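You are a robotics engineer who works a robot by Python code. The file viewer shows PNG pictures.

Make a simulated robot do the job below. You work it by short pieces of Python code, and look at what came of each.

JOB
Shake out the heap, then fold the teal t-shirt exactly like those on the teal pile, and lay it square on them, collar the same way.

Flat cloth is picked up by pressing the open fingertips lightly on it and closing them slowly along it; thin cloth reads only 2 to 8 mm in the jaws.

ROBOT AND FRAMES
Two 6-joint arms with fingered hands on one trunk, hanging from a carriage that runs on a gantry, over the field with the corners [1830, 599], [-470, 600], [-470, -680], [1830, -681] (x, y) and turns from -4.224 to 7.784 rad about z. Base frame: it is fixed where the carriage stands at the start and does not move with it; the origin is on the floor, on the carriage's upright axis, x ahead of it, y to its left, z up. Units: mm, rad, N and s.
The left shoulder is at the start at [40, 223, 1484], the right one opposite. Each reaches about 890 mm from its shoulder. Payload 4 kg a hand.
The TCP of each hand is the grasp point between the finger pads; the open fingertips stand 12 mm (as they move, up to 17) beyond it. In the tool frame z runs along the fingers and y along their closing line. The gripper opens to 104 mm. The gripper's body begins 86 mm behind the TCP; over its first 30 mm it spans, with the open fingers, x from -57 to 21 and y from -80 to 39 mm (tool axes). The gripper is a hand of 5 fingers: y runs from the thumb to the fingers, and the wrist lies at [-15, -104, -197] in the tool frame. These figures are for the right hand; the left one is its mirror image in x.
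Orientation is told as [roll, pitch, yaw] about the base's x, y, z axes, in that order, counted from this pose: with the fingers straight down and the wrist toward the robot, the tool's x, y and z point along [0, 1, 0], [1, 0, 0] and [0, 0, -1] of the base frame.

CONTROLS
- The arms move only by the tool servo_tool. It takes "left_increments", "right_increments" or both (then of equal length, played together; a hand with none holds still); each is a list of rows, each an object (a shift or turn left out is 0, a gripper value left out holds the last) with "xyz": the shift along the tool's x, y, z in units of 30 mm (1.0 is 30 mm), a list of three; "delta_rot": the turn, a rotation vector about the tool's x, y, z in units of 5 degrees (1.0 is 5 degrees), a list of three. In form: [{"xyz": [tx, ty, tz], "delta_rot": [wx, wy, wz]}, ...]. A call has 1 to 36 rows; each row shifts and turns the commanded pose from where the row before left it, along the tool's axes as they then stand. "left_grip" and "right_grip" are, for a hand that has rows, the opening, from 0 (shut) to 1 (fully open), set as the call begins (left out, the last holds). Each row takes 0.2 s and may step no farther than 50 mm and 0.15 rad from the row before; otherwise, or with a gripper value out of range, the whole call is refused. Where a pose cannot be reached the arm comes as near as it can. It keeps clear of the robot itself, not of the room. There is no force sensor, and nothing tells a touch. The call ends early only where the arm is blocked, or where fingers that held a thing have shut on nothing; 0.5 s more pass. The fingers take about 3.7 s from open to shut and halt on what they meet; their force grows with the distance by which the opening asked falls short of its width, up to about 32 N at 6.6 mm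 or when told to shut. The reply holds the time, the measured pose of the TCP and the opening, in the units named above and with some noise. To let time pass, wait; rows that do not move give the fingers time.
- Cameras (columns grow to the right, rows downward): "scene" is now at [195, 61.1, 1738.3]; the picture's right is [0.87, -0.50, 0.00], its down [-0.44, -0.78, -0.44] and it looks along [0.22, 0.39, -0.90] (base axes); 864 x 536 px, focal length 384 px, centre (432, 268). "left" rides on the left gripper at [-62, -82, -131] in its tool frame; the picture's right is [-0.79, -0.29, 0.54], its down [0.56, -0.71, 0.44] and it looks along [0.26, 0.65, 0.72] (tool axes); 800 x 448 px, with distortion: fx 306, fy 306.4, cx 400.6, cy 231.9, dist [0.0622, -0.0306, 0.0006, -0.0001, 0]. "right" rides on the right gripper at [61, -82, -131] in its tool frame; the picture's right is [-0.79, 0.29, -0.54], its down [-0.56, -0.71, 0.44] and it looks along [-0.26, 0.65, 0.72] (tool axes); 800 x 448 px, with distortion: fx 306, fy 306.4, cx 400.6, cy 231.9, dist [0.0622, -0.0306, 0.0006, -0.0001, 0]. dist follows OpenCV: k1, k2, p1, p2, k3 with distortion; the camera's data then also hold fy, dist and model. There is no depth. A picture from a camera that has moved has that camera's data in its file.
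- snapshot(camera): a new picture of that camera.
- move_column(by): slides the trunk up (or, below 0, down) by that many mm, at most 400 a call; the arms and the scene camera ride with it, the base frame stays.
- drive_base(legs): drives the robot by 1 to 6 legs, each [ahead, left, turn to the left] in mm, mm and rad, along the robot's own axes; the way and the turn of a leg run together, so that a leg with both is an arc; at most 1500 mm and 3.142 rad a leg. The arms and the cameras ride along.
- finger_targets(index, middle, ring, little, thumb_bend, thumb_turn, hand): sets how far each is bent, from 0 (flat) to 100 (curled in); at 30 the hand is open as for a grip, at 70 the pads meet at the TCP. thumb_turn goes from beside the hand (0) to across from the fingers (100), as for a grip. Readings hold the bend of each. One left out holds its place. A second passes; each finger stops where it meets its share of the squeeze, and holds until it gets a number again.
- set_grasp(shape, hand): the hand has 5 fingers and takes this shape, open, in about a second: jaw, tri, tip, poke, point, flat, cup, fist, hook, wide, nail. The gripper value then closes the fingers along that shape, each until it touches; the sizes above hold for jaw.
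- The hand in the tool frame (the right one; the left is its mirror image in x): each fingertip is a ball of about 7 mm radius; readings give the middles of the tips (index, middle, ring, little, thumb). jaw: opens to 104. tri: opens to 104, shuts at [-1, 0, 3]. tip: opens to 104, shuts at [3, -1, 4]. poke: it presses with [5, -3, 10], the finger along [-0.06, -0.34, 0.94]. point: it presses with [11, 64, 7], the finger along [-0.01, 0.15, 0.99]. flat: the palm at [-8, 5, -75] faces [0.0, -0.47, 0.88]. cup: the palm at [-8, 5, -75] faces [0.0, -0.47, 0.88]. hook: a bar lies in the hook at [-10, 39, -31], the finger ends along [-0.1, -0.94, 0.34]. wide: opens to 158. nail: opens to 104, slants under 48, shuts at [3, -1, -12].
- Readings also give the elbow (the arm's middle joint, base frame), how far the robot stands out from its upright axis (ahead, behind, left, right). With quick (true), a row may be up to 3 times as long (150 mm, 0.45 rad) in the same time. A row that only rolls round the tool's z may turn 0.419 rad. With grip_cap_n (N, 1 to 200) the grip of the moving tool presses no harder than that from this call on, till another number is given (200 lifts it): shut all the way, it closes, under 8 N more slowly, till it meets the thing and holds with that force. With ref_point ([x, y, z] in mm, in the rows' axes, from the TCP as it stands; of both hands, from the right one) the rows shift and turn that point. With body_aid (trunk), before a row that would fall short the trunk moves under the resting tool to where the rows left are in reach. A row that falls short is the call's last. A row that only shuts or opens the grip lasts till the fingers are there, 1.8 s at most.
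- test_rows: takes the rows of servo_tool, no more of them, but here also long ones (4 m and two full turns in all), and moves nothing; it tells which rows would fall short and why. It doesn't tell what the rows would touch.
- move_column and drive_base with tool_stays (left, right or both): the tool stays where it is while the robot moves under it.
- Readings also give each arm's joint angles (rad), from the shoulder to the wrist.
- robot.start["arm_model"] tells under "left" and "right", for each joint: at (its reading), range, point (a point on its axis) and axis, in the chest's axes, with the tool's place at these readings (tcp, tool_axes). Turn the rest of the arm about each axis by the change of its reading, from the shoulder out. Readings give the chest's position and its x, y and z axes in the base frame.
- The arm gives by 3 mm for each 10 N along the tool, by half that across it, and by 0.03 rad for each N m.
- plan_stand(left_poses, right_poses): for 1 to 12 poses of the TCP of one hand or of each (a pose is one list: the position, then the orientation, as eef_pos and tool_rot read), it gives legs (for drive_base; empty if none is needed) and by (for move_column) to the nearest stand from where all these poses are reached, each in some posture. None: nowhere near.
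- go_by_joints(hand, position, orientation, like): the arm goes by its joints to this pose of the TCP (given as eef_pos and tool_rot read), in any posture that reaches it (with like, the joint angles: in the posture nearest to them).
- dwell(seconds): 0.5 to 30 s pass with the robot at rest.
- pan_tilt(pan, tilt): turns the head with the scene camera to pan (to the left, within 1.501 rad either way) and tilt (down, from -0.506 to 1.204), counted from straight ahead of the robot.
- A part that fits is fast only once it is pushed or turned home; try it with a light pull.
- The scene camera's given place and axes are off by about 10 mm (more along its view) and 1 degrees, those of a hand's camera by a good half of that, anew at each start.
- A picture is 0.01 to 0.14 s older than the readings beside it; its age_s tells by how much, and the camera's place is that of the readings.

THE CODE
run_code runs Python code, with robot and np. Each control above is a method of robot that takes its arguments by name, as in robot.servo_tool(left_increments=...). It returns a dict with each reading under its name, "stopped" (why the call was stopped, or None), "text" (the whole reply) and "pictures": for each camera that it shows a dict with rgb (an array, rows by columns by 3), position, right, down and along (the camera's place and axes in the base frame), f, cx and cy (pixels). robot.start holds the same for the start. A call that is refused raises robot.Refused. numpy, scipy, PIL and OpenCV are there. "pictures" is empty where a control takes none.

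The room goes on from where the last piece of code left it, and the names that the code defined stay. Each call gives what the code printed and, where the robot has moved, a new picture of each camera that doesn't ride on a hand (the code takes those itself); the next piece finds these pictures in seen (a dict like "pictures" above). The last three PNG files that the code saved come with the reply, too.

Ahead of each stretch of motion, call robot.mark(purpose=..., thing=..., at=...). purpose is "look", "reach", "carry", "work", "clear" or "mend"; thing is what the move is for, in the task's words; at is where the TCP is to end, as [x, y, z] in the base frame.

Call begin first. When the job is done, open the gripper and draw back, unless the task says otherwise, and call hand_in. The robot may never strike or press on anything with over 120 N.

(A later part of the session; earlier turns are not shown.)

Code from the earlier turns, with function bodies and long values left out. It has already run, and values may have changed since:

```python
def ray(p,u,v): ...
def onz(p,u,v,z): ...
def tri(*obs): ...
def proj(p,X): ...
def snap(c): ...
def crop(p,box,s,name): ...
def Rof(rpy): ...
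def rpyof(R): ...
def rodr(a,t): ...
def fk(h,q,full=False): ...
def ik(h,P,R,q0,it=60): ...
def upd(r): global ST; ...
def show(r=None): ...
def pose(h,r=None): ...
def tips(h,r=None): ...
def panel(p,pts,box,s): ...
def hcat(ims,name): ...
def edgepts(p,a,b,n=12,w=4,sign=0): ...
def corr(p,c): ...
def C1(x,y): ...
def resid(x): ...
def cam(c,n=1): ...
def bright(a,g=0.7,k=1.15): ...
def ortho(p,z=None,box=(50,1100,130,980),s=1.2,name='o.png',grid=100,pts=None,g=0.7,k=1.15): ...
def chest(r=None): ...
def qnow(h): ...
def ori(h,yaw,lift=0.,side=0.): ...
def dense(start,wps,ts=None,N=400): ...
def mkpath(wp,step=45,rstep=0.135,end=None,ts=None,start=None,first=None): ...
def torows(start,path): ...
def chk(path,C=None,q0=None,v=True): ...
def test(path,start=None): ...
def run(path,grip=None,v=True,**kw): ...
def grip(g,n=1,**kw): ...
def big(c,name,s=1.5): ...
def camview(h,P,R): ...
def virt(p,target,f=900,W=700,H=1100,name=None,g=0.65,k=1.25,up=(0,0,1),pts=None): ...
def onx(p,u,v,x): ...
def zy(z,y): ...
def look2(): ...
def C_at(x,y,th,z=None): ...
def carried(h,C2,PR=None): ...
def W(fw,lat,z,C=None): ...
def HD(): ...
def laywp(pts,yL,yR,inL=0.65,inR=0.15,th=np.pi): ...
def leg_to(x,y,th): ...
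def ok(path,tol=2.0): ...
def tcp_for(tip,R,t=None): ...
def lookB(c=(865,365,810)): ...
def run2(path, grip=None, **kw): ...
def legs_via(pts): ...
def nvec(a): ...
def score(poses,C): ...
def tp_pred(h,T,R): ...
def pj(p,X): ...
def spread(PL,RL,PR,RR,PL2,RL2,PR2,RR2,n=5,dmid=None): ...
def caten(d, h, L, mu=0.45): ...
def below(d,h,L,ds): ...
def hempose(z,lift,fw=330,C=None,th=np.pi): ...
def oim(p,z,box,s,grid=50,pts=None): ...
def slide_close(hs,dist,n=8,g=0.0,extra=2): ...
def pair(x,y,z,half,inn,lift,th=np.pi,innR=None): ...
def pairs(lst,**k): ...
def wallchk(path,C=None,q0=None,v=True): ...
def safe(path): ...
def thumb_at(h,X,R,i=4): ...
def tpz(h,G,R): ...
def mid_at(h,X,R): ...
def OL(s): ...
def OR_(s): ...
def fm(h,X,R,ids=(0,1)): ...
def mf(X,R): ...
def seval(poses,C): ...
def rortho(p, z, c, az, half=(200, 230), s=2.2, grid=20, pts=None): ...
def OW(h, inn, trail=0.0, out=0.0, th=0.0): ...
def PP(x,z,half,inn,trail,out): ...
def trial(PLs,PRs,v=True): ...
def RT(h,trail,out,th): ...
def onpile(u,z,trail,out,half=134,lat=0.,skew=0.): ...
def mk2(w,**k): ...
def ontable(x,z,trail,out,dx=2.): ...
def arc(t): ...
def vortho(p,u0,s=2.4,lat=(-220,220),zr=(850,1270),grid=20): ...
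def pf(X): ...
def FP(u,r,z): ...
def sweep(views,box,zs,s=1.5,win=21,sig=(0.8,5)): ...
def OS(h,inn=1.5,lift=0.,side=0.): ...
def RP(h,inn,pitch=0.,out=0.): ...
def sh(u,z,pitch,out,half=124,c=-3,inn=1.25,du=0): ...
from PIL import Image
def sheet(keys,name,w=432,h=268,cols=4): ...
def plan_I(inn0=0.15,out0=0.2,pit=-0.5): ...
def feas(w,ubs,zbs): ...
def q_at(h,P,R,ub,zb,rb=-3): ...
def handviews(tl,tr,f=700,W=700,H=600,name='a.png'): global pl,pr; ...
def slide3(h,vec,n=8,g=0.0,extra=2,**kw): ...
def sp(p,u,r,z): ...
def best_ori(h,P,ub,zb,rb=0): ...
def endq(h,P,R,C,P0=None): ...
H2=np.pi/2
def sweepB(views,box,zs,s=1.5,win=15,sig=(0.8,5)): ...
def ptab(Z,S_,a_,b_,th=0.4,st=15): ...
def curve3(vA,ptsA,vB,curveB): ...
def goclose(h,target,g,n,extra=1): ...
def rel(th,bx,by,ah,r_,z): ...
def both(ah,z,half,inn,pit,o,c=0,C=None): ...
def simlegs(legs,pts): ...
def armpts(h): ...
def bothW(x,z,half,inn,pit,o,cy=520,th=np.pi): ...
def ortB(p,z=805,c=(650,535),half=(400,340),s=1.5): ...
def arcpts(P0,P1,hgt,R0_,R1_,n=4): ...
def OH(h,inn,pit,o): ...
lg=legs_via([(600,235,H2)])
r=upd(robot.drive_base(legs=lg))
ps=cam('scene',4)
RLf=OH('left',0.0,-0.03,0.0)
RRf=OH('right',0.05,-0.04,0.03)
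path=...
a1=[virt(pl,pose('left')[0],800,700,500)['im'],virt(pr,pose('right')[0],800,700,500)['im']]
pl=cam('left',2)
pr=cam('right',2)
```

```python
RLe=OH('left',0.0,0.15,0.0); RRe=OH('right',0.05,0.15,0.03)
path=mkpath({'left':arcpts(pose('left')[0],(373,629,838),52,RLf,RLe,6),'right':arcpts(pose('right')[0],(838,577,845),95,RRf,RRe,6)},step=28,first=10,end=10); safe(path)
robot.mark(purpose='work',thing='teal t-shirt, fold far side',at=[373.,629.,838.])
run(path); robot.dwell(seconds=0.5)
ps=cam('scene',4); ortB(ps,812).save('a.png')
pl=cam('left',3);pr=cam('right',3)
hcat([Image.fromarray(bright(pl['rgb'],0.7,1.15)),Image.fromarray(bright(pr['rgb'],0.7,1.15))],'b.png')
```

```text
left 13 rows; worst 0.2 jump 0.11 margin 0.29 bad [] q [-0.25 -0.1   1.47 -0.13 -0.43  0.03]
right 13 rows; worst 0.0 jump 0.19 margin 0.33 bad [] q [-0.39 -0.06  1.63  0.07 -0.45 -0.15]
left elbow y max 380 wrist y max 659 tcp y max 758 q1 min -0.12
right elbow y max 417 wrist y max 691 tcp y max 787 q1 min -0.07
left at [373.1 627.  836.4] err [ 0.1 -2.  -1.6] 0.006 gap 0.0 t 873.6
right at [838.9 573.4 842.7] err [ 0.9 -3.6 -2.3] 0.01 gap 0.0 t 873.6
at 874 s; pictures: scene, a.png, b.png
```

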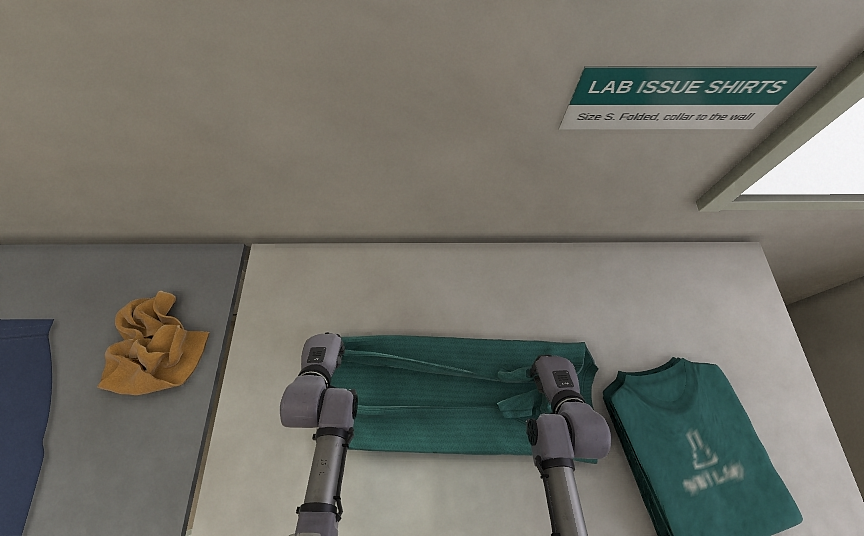

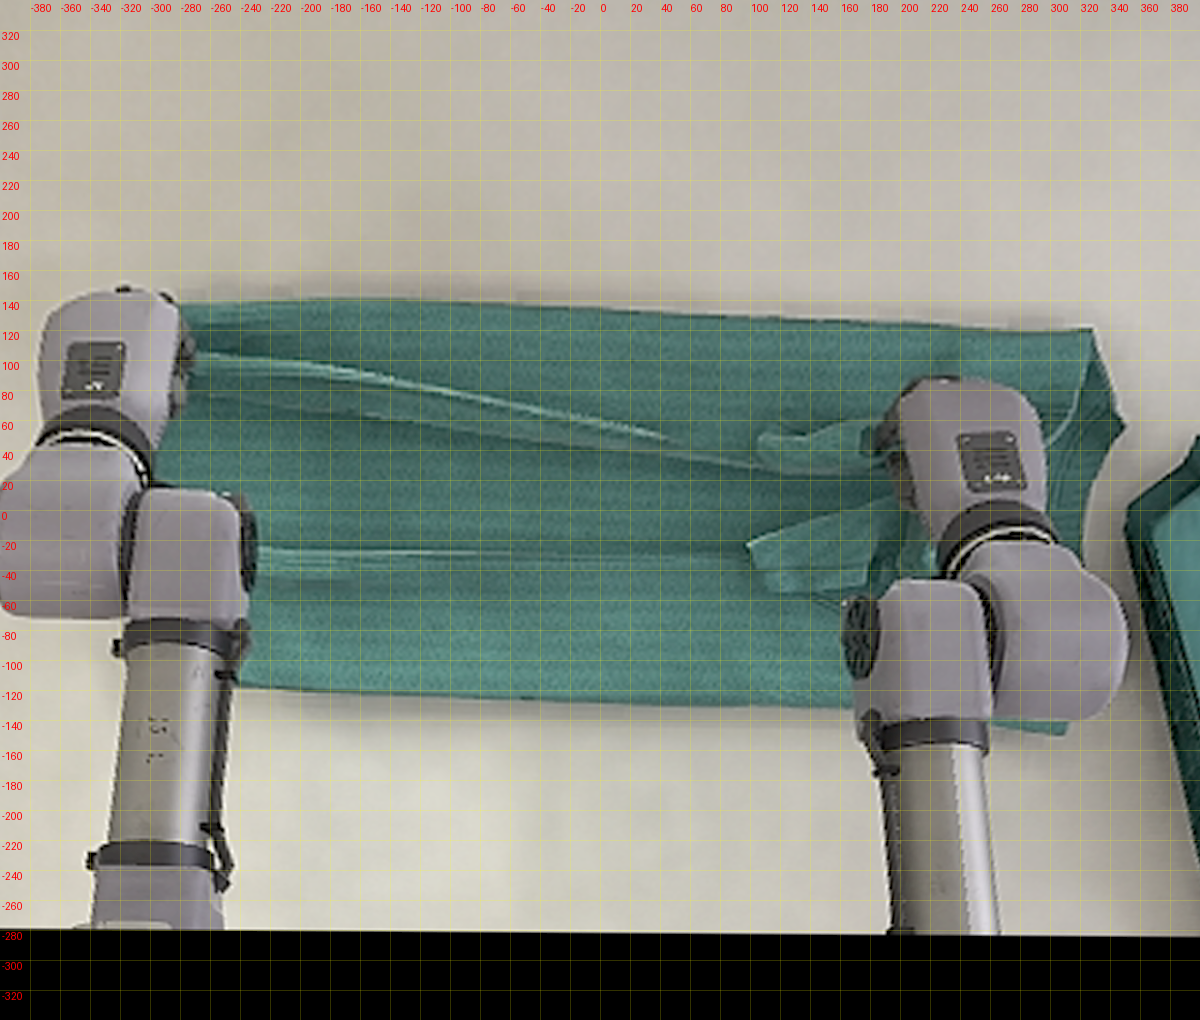

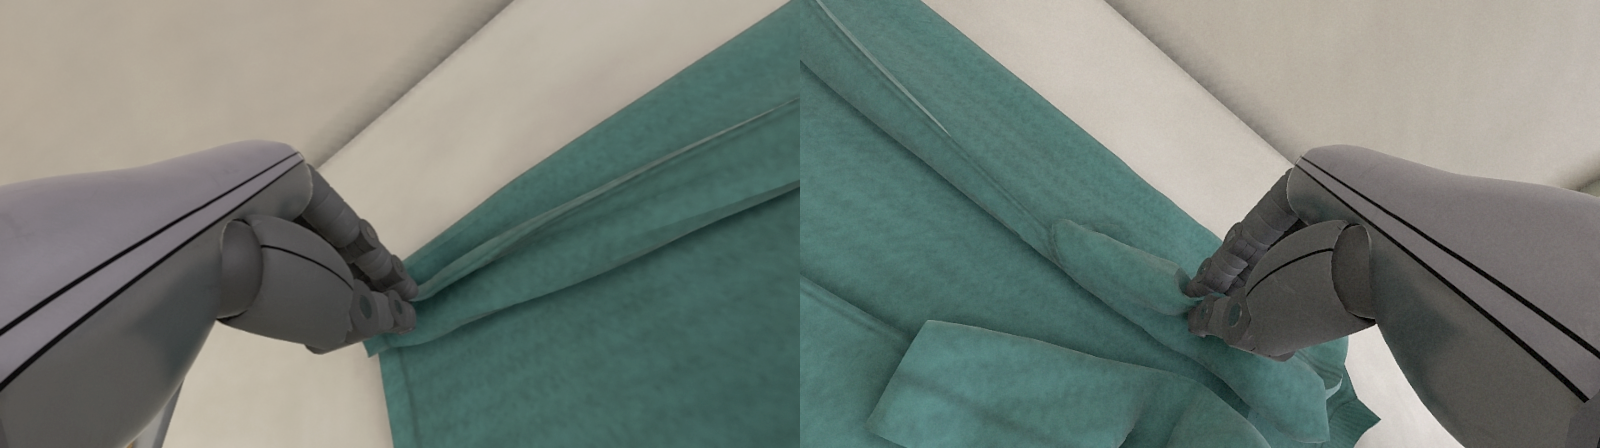

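```python
path=mkpath({'left':[((373,645,850),RLe),((373,655,832),RLe)],'right':[((839,588,862),RRe),((839,596,840),RRe)]},step=10); safe(path); run(path); robot.dwell(seconds=0.5)
ps=cam('scene',4); ortB(ps,812).save('a.png')
pl=cam('left',3);pr=cam('right',3)
hcat([Image.fromarray(bright(pl['rgb'],0.7,1.15)),Image.fromarray(bright(pr['rgb'],0.7,1.15))],'b.png')
```

```text
left 6 rows; worst 0.1 jump 0.04 margin 0.29 bad [] q [-0.17 -0.1   1.38 -0.14 -0.42  0.05]
right 6 rows; worst 0.1 jump 0.04 margin 0.34 bad [] q [-0.33 -0.06  1.58  0.07 -0.45 -0.14]
left elbow y max 241 wrist y max 522 tcp y max 655 q1 min -0.11
right elbow y max 184 wrist y max 464 tcp y max 596 q1 min -0.07
left at [372.7 655.4 832.6] err [-0.3  0.4  0.6] 0.006 gap 0.0 t 876.3
right at [838.7 595.3 839.9] err [-0.3 -0.7 -0.1] 0.003 gap 0.0 t 876.3
at 877 s; pictures: scene, a.png, b.png
```

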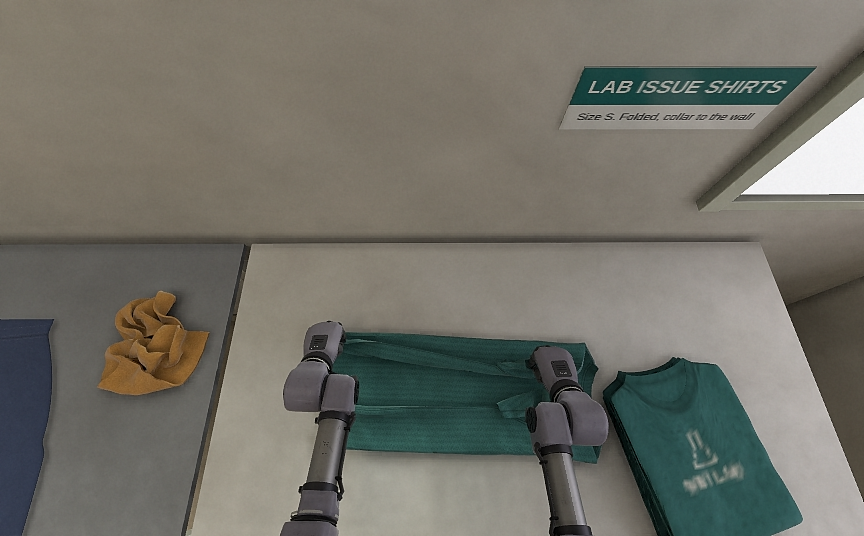

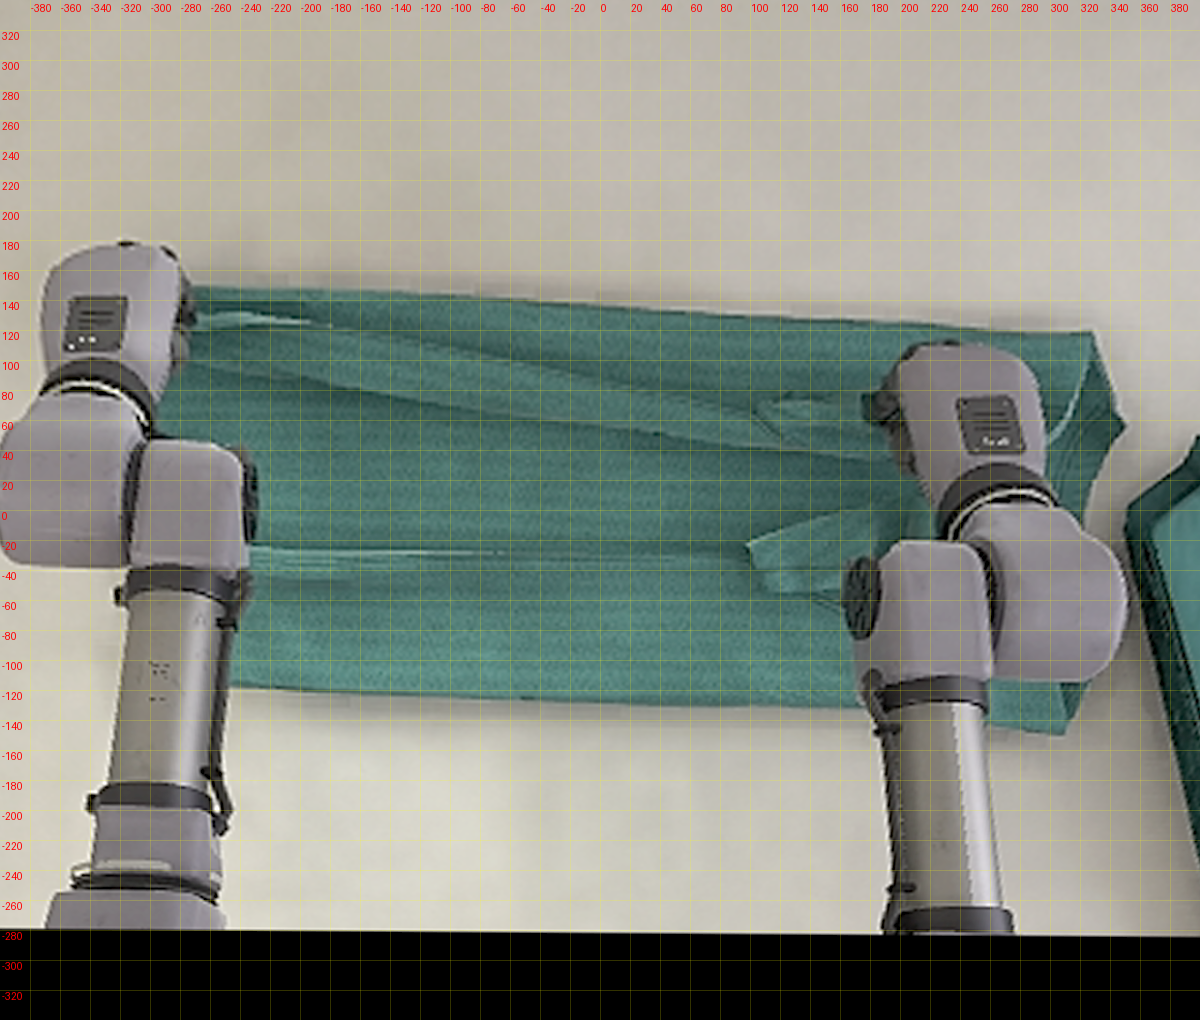

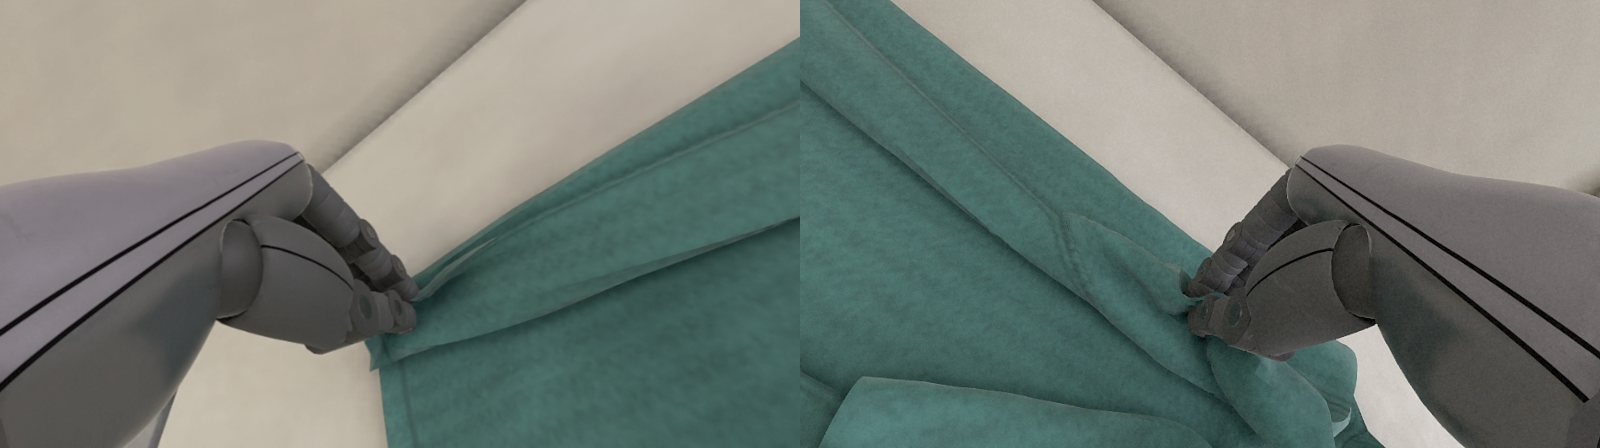

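```python
path=mkpath({'left':[((373,638,836),OH('left',0,0.1,0)),((373,624,829),OH('left',0,0.05,0))],'right':[((839,582,843),OH('right',0.05,0.1,0.03)),((839,570,836),OH('right',0.05,0.05,0.03))]},step=12); safe(path); run(path)
path=mkpath({'left':[((373,618,826),OH('left',0,-0.05,0)),((373,595,825),OH('left',0,-0.1,0)),((372,568,826),OH('left',0,-0.12,0)),((340,540,900),OH('left',0.1,-0.1,0.1))],
             'right':[((839,564,832),OH('right',0.05,-0.05,0.03)),((839,535,831),OH('right',0.05,-0.1,0.03)),((839,512,836),OH('right',0.05,-0.12,0.03)),((860,500,920),OH('right',0.3,-0.1,0.2))]},step=16,first=5); safe(path)
run2(path,grip={'left':0.16,'right':0.2})
path=mkpath({'left':[((290,560,960),OH('left',0.4,0.0,0.3))],'right':[((1000,560,990),OH('right',0.8,0.0,0.5))]},step=35); safe(path)
robot.mark(purpose='clear',thing='teal t-shirt',at=[1000.,560.,990.]); run(path)
ps=cam('scene',4); ortB(ps,812).save('a.png')
pl=cam('left',3);pr=cam('right',3)
hcat([Image.fromarray(bright(pl['rgb'],0.7,1.15)),Image.fromarray(bright(pr['rgb'],0.7,1.15))],'b.png')
```

```text
left 3 rows; worst 0.1 jump 0.06 margin 0.3 bad [] q [-0.21 -0.1   1.46 -0.12 -0.55  0.03]
right 3 rows; worst 0.2 jump 0.05 margin 0.34 bad [] q [-0.36 -0.06  1.62  0.05 -0.57 -0.12]
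left elbow y max 233 wrist y max 517 tcp y max 645 q1 min -0.1
right elbow y max 178 wrist y max 461 tcp y max 587 q1 min -0.06
left at [372.3 623.2 828. ] err [-0.7 -0.8 -1. ] 0.005 gap 0.0 t 877.9
right at [838.7 570.  836.2] err [-0.3  0.   0.2] 0.001 gap 0.0 t 877.9
left 11 rows; worst 0.2 jump 0.1 margin 0.29 bad [] q [-0.44  0.08  1.94  0.23 -0.95 -0.08]
right 11 rows; worst 0.2 jump 0.15 margin 0.34 bad [] q [-0.57  0.27  2.06  0.57 -0.92 -0.23]
left elbow y max 234 wrist y max 521 tcp y max 620 q1 min -0.11
right elbow y max 183 wrist y max 468 tcp y max 566 q1 min -0.07
left at [341.1 540.6 900.3] err [1.1 0.6 0.3] 0.004 gap 18.3 t 880.7
right at [860.3 500.  919.8] err [ 0.3  0.  -0.2] 0.005 gap 21.4 t 880.7
left 5 rows; worst 0.0 jump 0.19 margin 0.51 bad [] q [-0.5   0.63  2.    1.03 -0.73 -0.29]
right 5 rows; worst 0.2 jump 0.42 margin 0.48 bad [] q [-0.32  0.98  1.53  2.15 -1.01 -1.28]
left elbow y max 163 wrist y max 470 tcp y max 560 q1 min 0.18
right elbow y max 235 wrist y max 498 tcp y max 560 q1 min 0.49
left at [289.1 560.1 960.1] err [-0.9  0.1  0.1] 0.009 gap 18.3 t 882.3
right at [1000.6  560.9  989.9] err [ 0.6  0.9 -0.1] 0.009 gap 21.1 t 882.3
at 882 s; pictures: scene, a.png, b.png
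```

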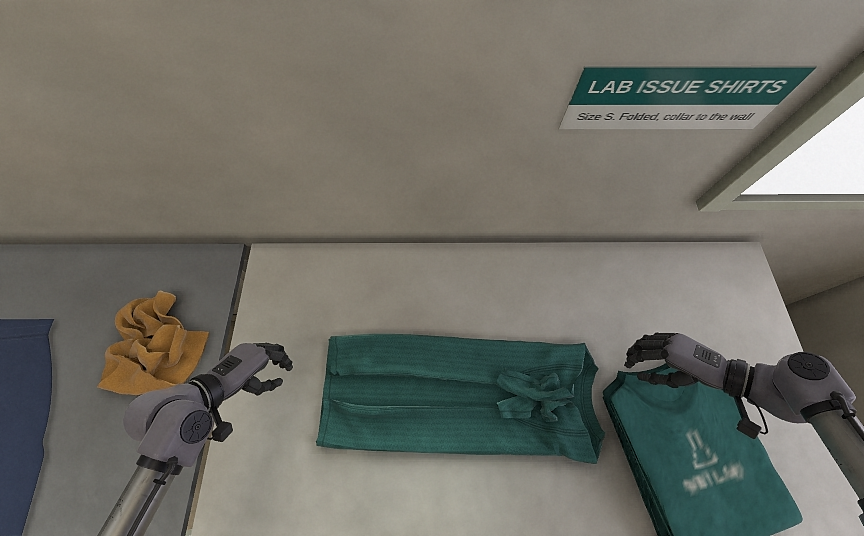

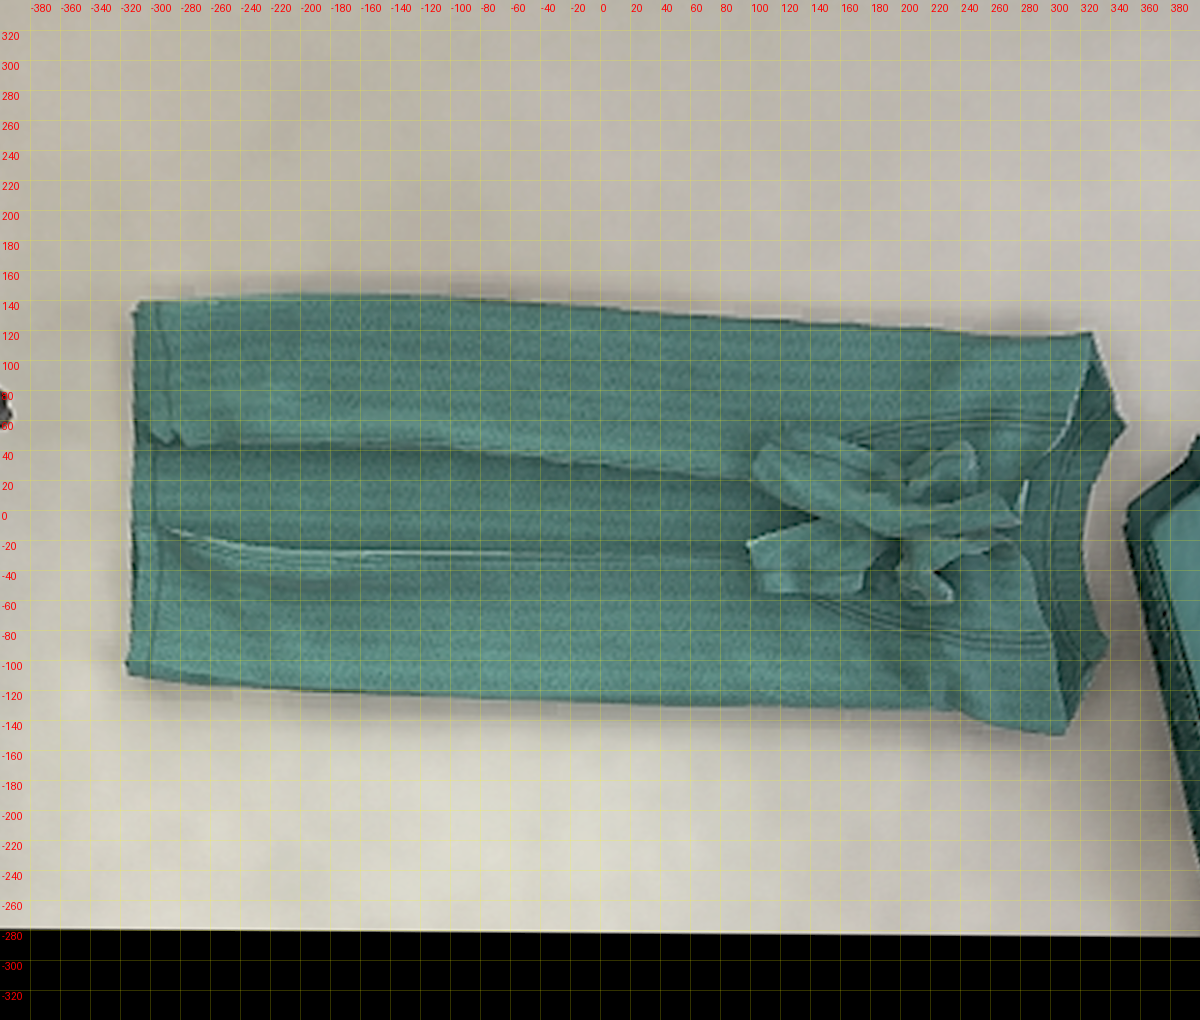

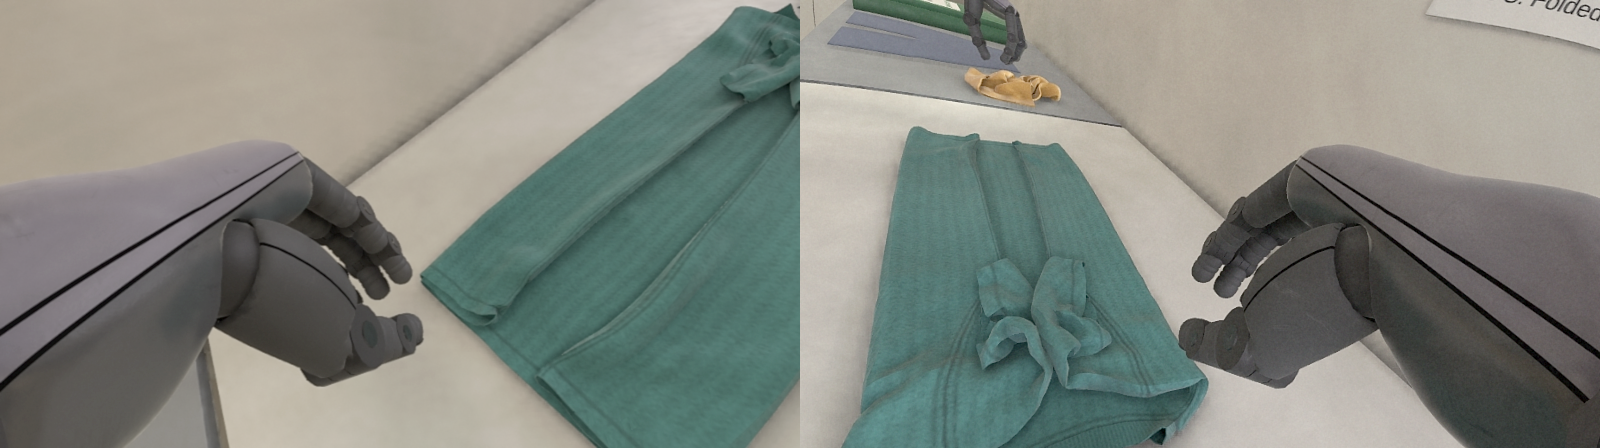

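```python
pr=cam('right',6); ps=cam('scene',8); pl=cam('left',4)
vS=virt(ps,(840,535,820),3400,900,800,up=(0,1,0)); vR=virt(pr,(840,535,820),1300,900,800)
hcat([vS['im'],vR['im']],'a.png')
ptab(*sweepB([ps,pr],(740,950,440,620),np.arange(800,870,1.5),win=17,sig=(1.0,6)),th=0.3)
```

```text
740  750  760  770  780  790  800  810  820  830  840  850  860  870  880  890  900  910  920  930  940
 620  808  858  808  808  846  846  848  850  809  809  809  845  814  816  818  820  814  820  821  822  824
 610  815  858  809  809  809  808  808  809  809  809  809  850  812  812  818  815  815  802  821  821  822
 600  800  800  860  863  808  808  850  850  809  809  809  809  810  812  814  814  815  818  821  821  821
 590  820  822  812  864  816  809  818  852  809  809  809  809  809  810  812  814  828  820  821  821  822
 580  820  822  822  822  820  806  824  821  818  810  809    .    .  826  826  821  868  821  821  822  824
 570  800  822  822  822  806  822  822  822  818  820    .  821  842  828  827  821  821  822  826  803    .
 560  815  824  824  808  809  838  822  820  818  822  816  821  800  834  832  828  821  848  827  803  806
 550  856  824  822  869  827  838  802  804  821  824  840  839  833  834  838  803    .  845  830  804  839
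 540  846  821  820  818  820    .  840  806  812  828  840  816  827  834  839  800  844  863  830  822  842
 530  836  814  815  818  820  820  822  844  840  833  856  854  815  814  810  842  850  863  842  824  818
 520  824  821  818  820  820  821  822  844  840  834  830  830  827  815  850  842  842  832  827  826  806
 510  828  827  812  824  824  824  824  860  802  830  834  836  830  840  850  842  840  839  852  821    .
 500  828  828  828  824  822  824  840  842  830  830  836  803  834  838  840  842  822    .  852  820  820
 490  824  826  850  822  822  857  827  830  821  821  834  864  866  838  824  827  826  818  818  818  818
 480  821  824  815  821  822  824  810  821  821  869  869  832  832  839  827  827  826  821  820  816  810
 470  806  812  812  812  822  810  810  810    .    .  830  822  822  827  827  827  826  822  852  820  818
 460  806  812  812  812  812  810  810  810  810  812  814  815  821  826  827  827  827  826  824  821  821
 450  828  812  802  803  814  812  821  802  809  810  814  820  822  803  828  827  826  826  826  839  838
at 882 s; pictures: a.png
```

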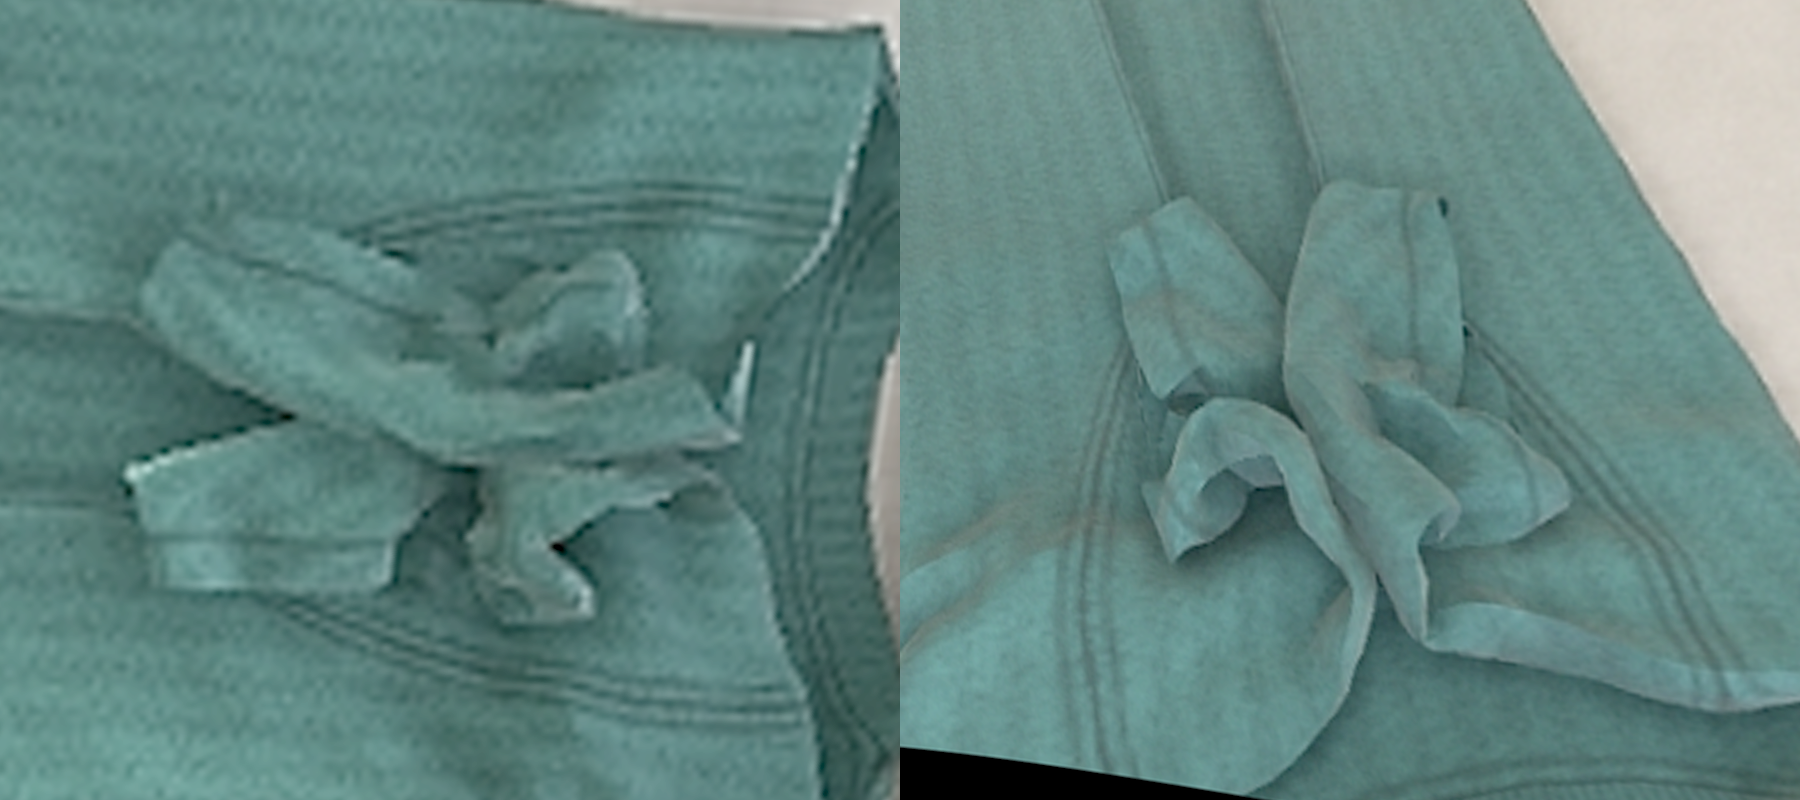

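```python
Rk=OH('right',0.0,-0.05,0.0)
path=mkpath({'right':[((900,530,900),OH('right',0.2,-0.05,0.1)),((866,510,850),Rk),((866,503,832),Rk),((864,470,830),Rk),((860,432,830),Rk),((860,425,875),Rk),((880,480,930),OH('right',0.2,0,0.15))]},step=30,ts=None); 
p1=mkpath({'right':[((900,530,900),OH('right',0.2,-0.05,0.1)),((866,511,855),Rk),((866,505,833),Rk)]},step=35,end=10); safe(p1)
robot.mark(purpose='work',thing='teal t-shirt, smooth near sleeve',at=[860.,432.,830.])
run(p1,grip={'right':0.1})
p2=mkpath({'right':[((864,470,831),Rk),((860,434,830),Rk),((862,428,860),Rk),((930,470,930),OH('right',0.5,0,0.3))]},step=20,first=10); safe(p2); run(p2)
robot.dwell(seconds=0.5)
pr=cam('right',4); ps=cam('scene',6)
vS=virt(ps,(840,535,820),2800,900,800,up=(0,1,0)); vR=virt(pr,(840,535,820),600,900,800)
hcat([vS['im'],vR['im']],'a.png')
```

```text
right 10 rows; worst 0.1 jump 0.39 margin 0.38 bad [] q [-0.49 -0.02  1.71 -0.01 -0.62 -0.01]
right elbow y max 218 wrist y max 487 tcp y max 559 q1 min -0.02
right at [864.3 504.9 833.2] err [-1.7 -0.1  0.2] 0.007 gap 10.5 t 884.8
right 12 rows; worst 0.2 jump 0.29 margin 0.35 bad [] q [-0.74  0.78  1.98  1.36 -0.5  -0.65]
right elbow y max 124 wrist y max 398 tcp y max 493 q1 min -0.04
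right at [930.4 470.1 931. ] err [0.4 0.1 1. ] 0.005 gap 10.5 t 887.7
at 888 s; pictures: scene, a.png
```

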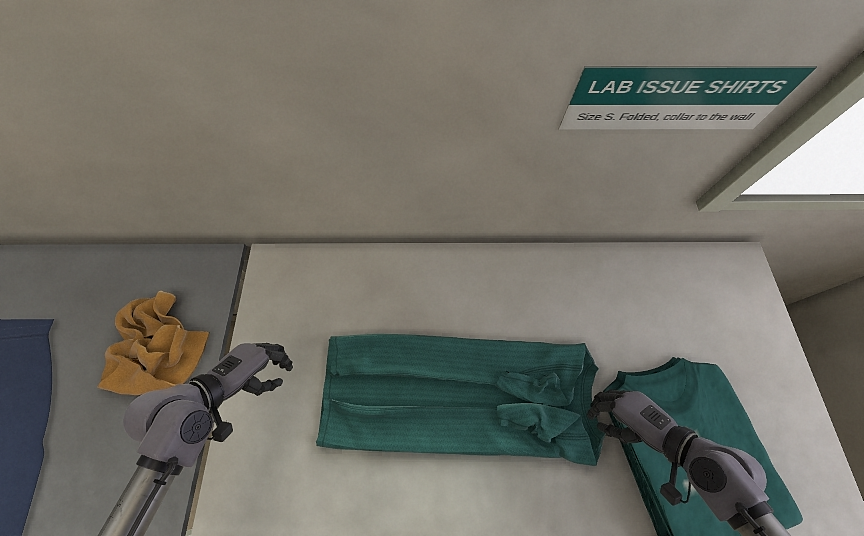

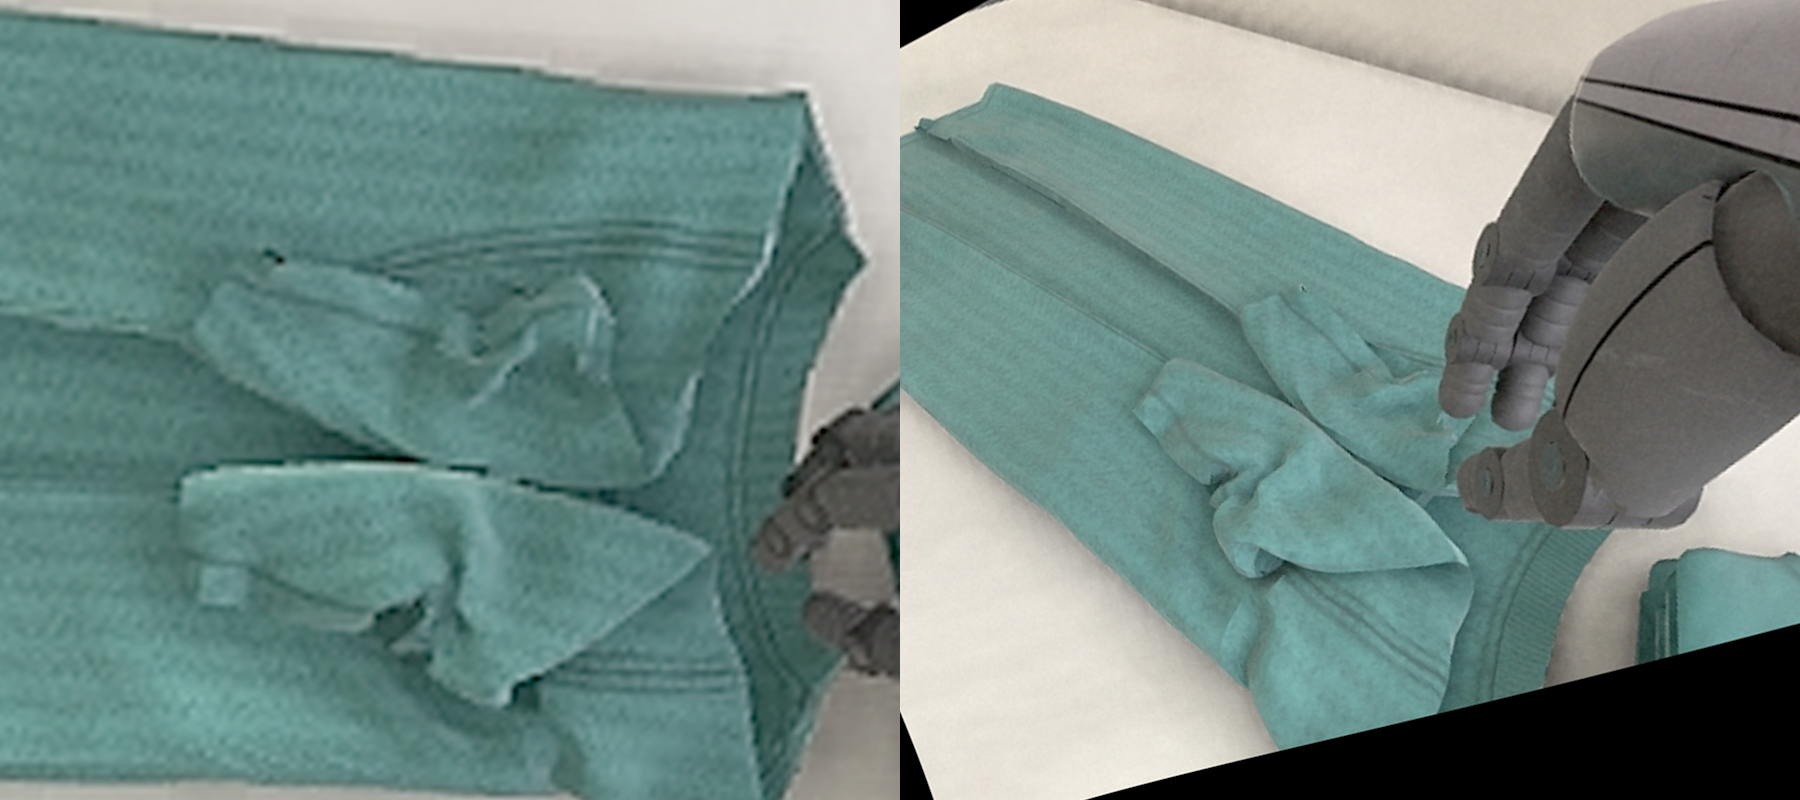

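```python
ptab(*sweepB([ps,pr],(740,950,400,620),np.arange(800,870,1.5),win=17,sig=(1.0,6)),th=0.3)
ortB(ps,812).save('a.png')
```

```text
740  750  760  770  780  790  800  810  820  830  840  850  860  870  880  890  900  910  920  930  940
 620  808  856  827  827  808  854  846  851  851  809  809  850  850  846  800  820    .  806  815  860  860
 610  809  826  845  845  809  808  808  808  827  809  809  808    .    .    .  852    .  828    .    .  860
 600  810  842  844  827  826  826  824  844  809  809  809  809  869    .    .  828  828  864  866  846    .
 590  828  828  844  830  830  827  844  826  845  860  815  809  856  804    .    .    .  860  863  822    .
 580  830  863  845  830  800  857  827  826  820  815  815    .    .    .  862    .    .  818  821  830  824
 570  864  824  824  860  827  826  824  822  818  818  838  820  821    .    .  869  869    .  812  815  809
 560  800  824  824  818  827  826  824  821  818  820  804  803  803  828    .  809  869  869  816  845  845
 550  818  822  822  822  822  820  820  816  816  820  806  806  827  822  864  863  820  822  820  821  860
 540  824  824  822  822  812  821  816  816  818  820  842  826  824  822  824  860  852    .  800  860    .
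 530  834  834  839  844  821  821  856  820  820  824  824  809  822  824  826  864  832  806  846  860    .
 520  834  832  816  820  860  821  821  822  822  822  820  814  822  824  869  830  834  809  850  818  808
 510  824  822  821  820  863  820  821  822  822  822  821  818  820  821  822  822  822    .    .    .  806
 500  824  824  868  864  844    .  812  828  869  869  824    .    .  821  822  824  826  827  828  828  846
 490  824  845  812  826  808  827  827  830  830  830  832  826  822  822  827    .  830  830  828  828  806
 480  821  822  824  821  804  826  827  869  832  833  833  827  824  824  830  833  833  834  832  832    .
 470  821  821  821  818  821  827  830  832  833  832  833  832  828  828  832  833  833  830  832  832  814
 460  816  816  821  818  839  827  828  821  832  832  833  834  830  832  833  832  830  830  832  826  815
 450  856  810  810  810  846  850  824  820  821  830  833  836  839  833  830  828  828  828  824  822  821
 440  860  822  814  812  812  812  820  821  822  827  814  804  838  834  830  827  827  827  826  822  822
 430  863  863  814  822  812  812  814  818  818  822  822  827  822  824  826  826  827  826  826  824    .
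 420  828    .    .    .    .  868  816  822  821  822  824  821  824  826  828  827  827  827  832  803    .
 410  826  854  860  868  869    .  821  822  821  822  822  822  824  824  826  827  827  827  800  804    .
at 888 s; pictures: a.png
```

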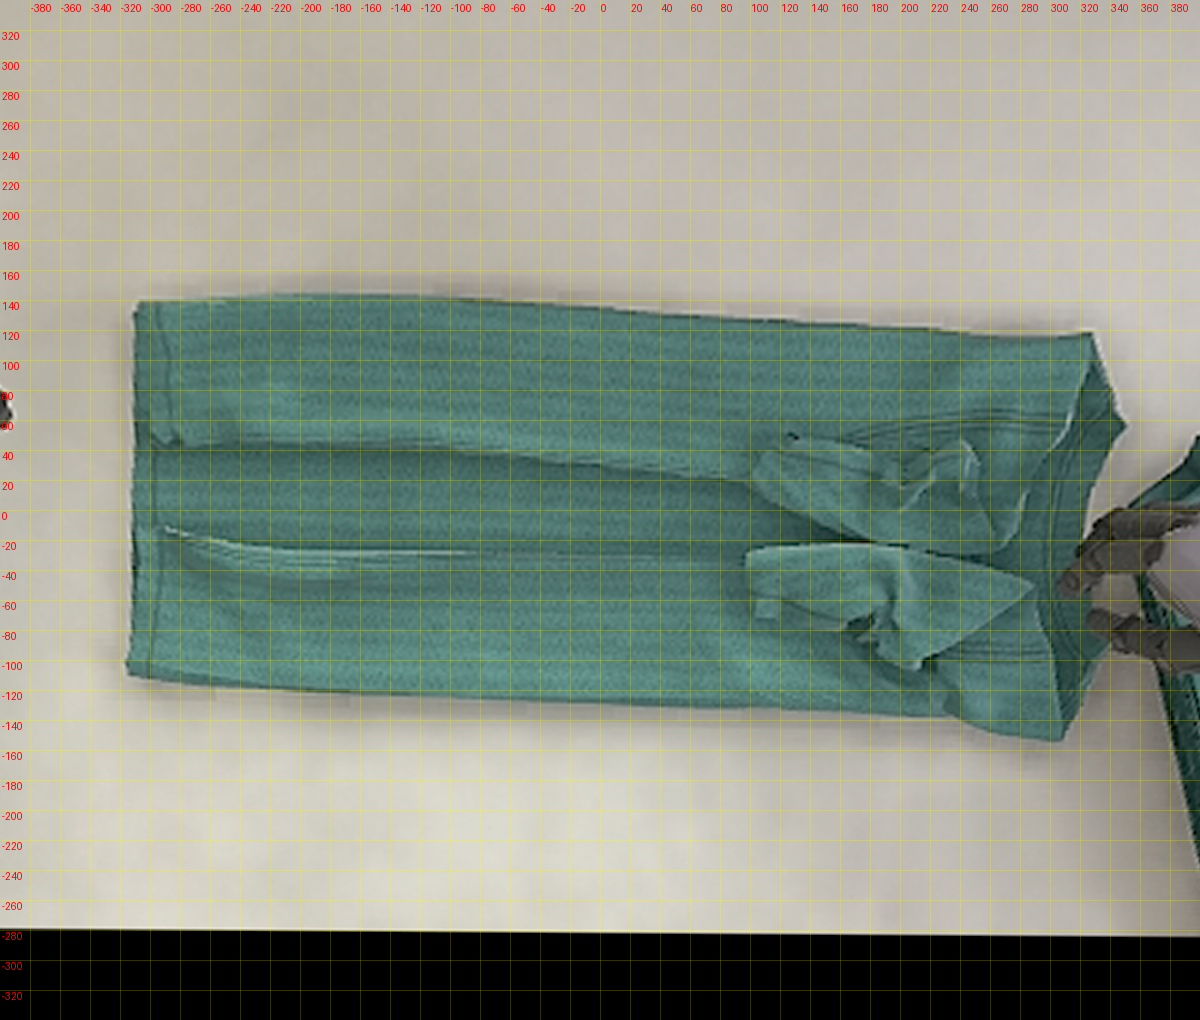

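```python
psStrip=ps
TH2=np.pi-0.045
path=mk2([both(430,950,135,0.35,0.0,0.12)],step=40); safe(path)
robot.mark(purpose='reach',thing='teal t-shirt, hem corners',at=[365.,450.,850.])
run(path,grip={'left':0.42,'right':0.42})
lg=legs_via([(925,525,TH2)]); print(lg); s_=simlegs(lg,armpts('left')+armpts('right')); print(s_)
assert abs(lg[0][2])<1.6 and s_[1][:,1].max()<830
r=upd(robot.drive_base(legs=lg)); print(r.get('stopped'),chest()[0],HD(),pose('left')[0],pose('right')[0])
ps=cam('scene',4); ortB(ps,810).save('a.png')
```

```text
left 7 rows; worst 0.0 jump 0.15 margin 0.15 bad [] q [-0.13 -0.25  1.83  0.13 -1.11 -0.44]
right 7 rows; worst 0.1 jump 0.28 margin 0.15 bad [] q [-0.13 -0.25  1.83  0.13 -1.11 -0.44]
left elbow y max 256 wrist y max 566 tcp y max 659 q1 min -0.25
right elbow y max 256 wrist y max 564 tcp y max 658 q1 min -0.25
left hand would fall short: row 7 (row 7: the arm would meet the robot's body; short by 16.0 mm and 0.017 rad; another posture of the arm reaches the last pose; with body_aid the robot looks for a place from which the rows are in reach)
right hand would fall short: row 7 (row 7: the arm would meet the robot's body; short by 18.0 mm and 0.017 rad; another posture of the arm reaches the last pose; with body_aid the robot looks for a place from which the rows are in reach)
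left fingertips at the la
Traceback (most recent call last):
  File "code334", line 3, in <module>
    path=mk2([both(430,950,135,0.35,0.0,0.12)],step=40); safe(path)
                                                         ~~~~^^^^^^
  File "code141", line 10, in safe
    chk(path); w,o=wallchk(path); ok(path)
                                  ~~^^^^^^
  File "code70", line 5, in ok
    if 'every row is in reach' not in r['text']: print(r['text'][:500]);raise RuntimeError('not in reach')
                                                                        ^^^^^^^^^^^^^^^^^^^^^^^^^^^^^^^^^^
RuntimeError: not in reach
at 888 s; pictures: scene
```

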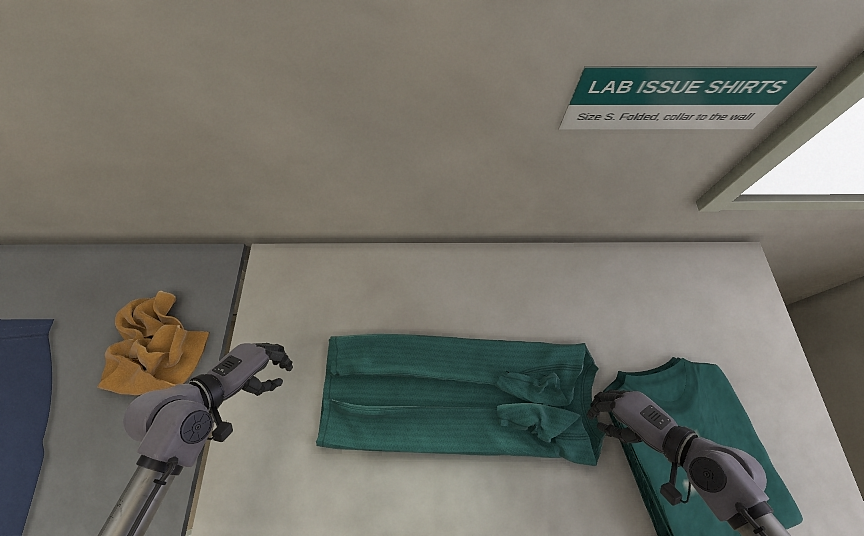

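```python
def qrel(ah,r_,z,inn,pit,o,zb=1488.6):
    m,ey,wy,qs=seval({'right':[(rel(np.pi,900,500,ah,r_,z),OW('right',inn,pit,o,np.pi))]},C_at(900,500,np.pi,zb)); q=qs['right'][0]
    return '%5.2f'%q[1] if m>-0.2 else '  xx '
for ah,z,zb in [(565,812,1488.6),(400,812,1488.6),(280,812,1488.6),(370,1040,1488.6),(500,812,1600)]:
    print(ah,z,zb)
    for inn in [0.2,0.4,0.6,0.8]:
        print('  inn',inn,[qrel(ah,102,z,inn,0,o,zb) for o in [0,0.1,0.2,0.3,0.45]])
```

```text
565 812 1488.6
  inn 0.2 ['-0.23', '-0.21', '-0.17', '-0.13', '-0.05']
  inn 0.4 ['-0.20', '-0.17', '-0.12', '-0.07', '-0.01']
  inn 0.6 ['-0.17', '-0.12', '-0.08', '-0.03', '  xx ']
  inn 0.8 ['-0.13', '-0.09', '-0.05', '  xx ', '  xx ']
400 812 1488.6
  inn 0.2 ['  xx ', '-0.29', '-0.24', '-0.19', '-0.11']
  inn 0.4 ['-0.29', '-0.24', '-0.19', '-0.13', '-0.05']
  inn 0.6 ['-0.24', '-0.19', '-0.14', '-0.08', '-0.00']
  inn 0.8 ['-0.20', '-0.15', '-0.09', '-0.04', ' 0.03']
280 812 1488.6
  inn 0.2 ['  xx ', '  xx ', '-0.28', '-0.22', '-0.12']
  inn 0.4 ['  xx ', '-0.28', '-0.22', '-0.15', '-0.05']
  inn 0.6 ['-0.29', '-0.23', '-0.16', '-0.09', ' 0.00']
  inn 0.8 ['-0.25', '-0.18', '-0.11', '-0.05', ' 0.04']
370 1040 1488.6
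  inn 0.2 ['  xx ', '  xx ', '  xx ', '  xx ', '-0.31']
  inn 0.4 ['  xx ', '  xx ', '  xx ', '  xx ', '-0.19']
  inn 0.6 ['  xx ', '  xx ', '  xx ', '-0.24', '-0.09']
  inn 0.8 ['  xx ', '  xx ', '-0.26', '-0.15', ' 0.00']
500 812 1600
  inn 0.2 ['  xx ', '  xx ', '  xx ', '  xx ', '  xx ']
  inn 0.4 ['  xx ', '  xx ', '  xx ', '  xx ', '  xx ']
  inn 0.6 ['  xx ', '  xx ', '  xx ', '  xx ', '  xx ']
  inn 0.8 ['  xx ', '  xx ', '  xx ', '  xx ', '  xx ']
at 888 s; pictures: none, as the robot has not moved
```

```python
import inspect
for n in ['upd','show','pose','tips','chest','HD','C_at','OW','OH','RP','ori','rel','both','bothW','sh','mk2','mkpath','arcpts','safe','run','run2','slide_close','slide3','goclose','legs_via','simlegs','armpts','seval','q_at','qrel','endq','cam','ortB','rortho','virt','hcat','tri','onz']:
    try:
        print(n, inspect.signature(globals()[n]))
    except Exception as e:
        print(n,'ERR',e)
show()
p=cam('scene',4)
from PIL import Image
Image.fromarray(p['rgb']).save('scene.png')
o=ortB(p,805)
print(type(o))
```

```text
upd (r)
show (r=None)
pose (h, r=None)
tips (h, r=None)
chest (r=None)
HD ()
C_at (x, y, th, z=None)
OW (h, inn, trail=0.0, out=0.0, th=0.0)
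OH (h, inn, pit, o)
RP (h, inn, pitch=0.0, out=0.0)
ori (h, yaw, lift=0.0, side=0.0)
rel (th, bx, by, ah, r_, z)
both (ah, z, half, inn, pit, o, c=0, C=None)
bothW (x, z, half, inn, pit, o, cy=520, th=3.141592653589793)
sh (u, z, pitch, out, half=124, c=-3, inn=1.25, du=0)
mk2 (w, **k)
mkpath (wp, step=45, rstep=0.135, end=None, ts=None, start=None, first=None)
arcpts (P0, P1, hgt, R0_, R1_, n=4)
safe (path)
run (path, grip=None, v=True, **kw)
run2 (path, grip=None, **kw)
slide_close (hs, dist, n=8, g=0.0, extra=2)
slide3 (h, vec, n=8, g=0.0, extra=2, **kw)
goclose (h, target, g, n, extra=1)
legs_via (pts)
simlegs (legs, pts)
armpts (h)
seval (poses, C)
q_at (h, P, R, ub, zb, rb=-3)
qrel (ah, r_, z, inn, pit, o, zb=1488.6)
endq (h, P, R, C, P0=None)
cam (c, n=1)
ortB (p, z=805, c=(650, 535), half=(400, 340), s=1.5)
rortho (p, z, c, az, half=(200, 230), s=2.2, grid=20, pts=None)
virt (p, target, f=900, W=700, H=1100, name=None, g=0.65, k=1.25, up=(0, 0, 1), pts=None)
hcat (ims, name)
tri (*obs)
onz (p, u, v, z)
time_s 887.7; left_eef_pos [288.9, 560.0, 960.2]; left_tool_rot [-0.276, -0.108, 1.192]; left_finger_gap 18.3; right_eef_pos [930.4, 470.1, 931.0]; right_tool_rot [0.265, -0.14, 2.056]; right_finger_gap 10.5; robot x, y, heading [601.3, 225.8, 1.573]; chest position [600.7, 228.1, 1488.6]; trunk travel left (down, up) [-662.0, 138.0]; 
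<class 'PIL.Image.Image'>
at 888 s; pictures: scene.png
```

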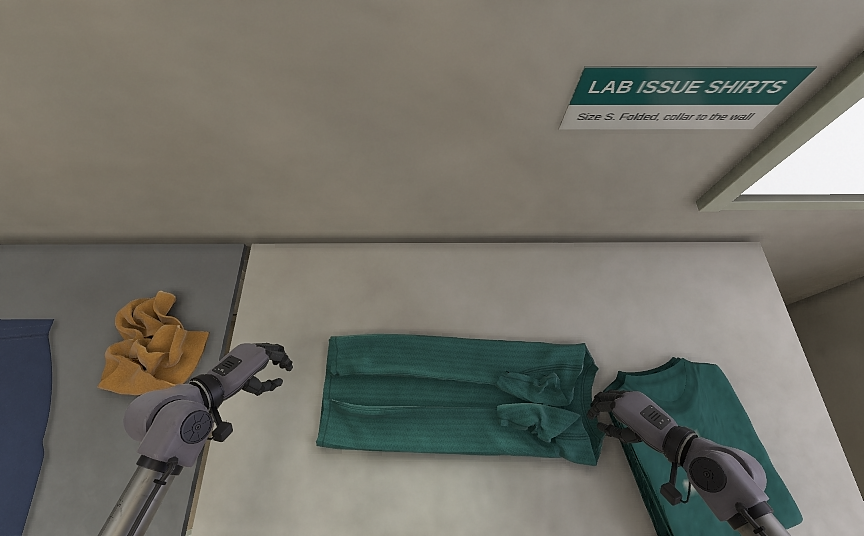

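```python
o=ortB(p,805); o.save('o.png')
```

```text
at 888 s; pictures: o.png
```

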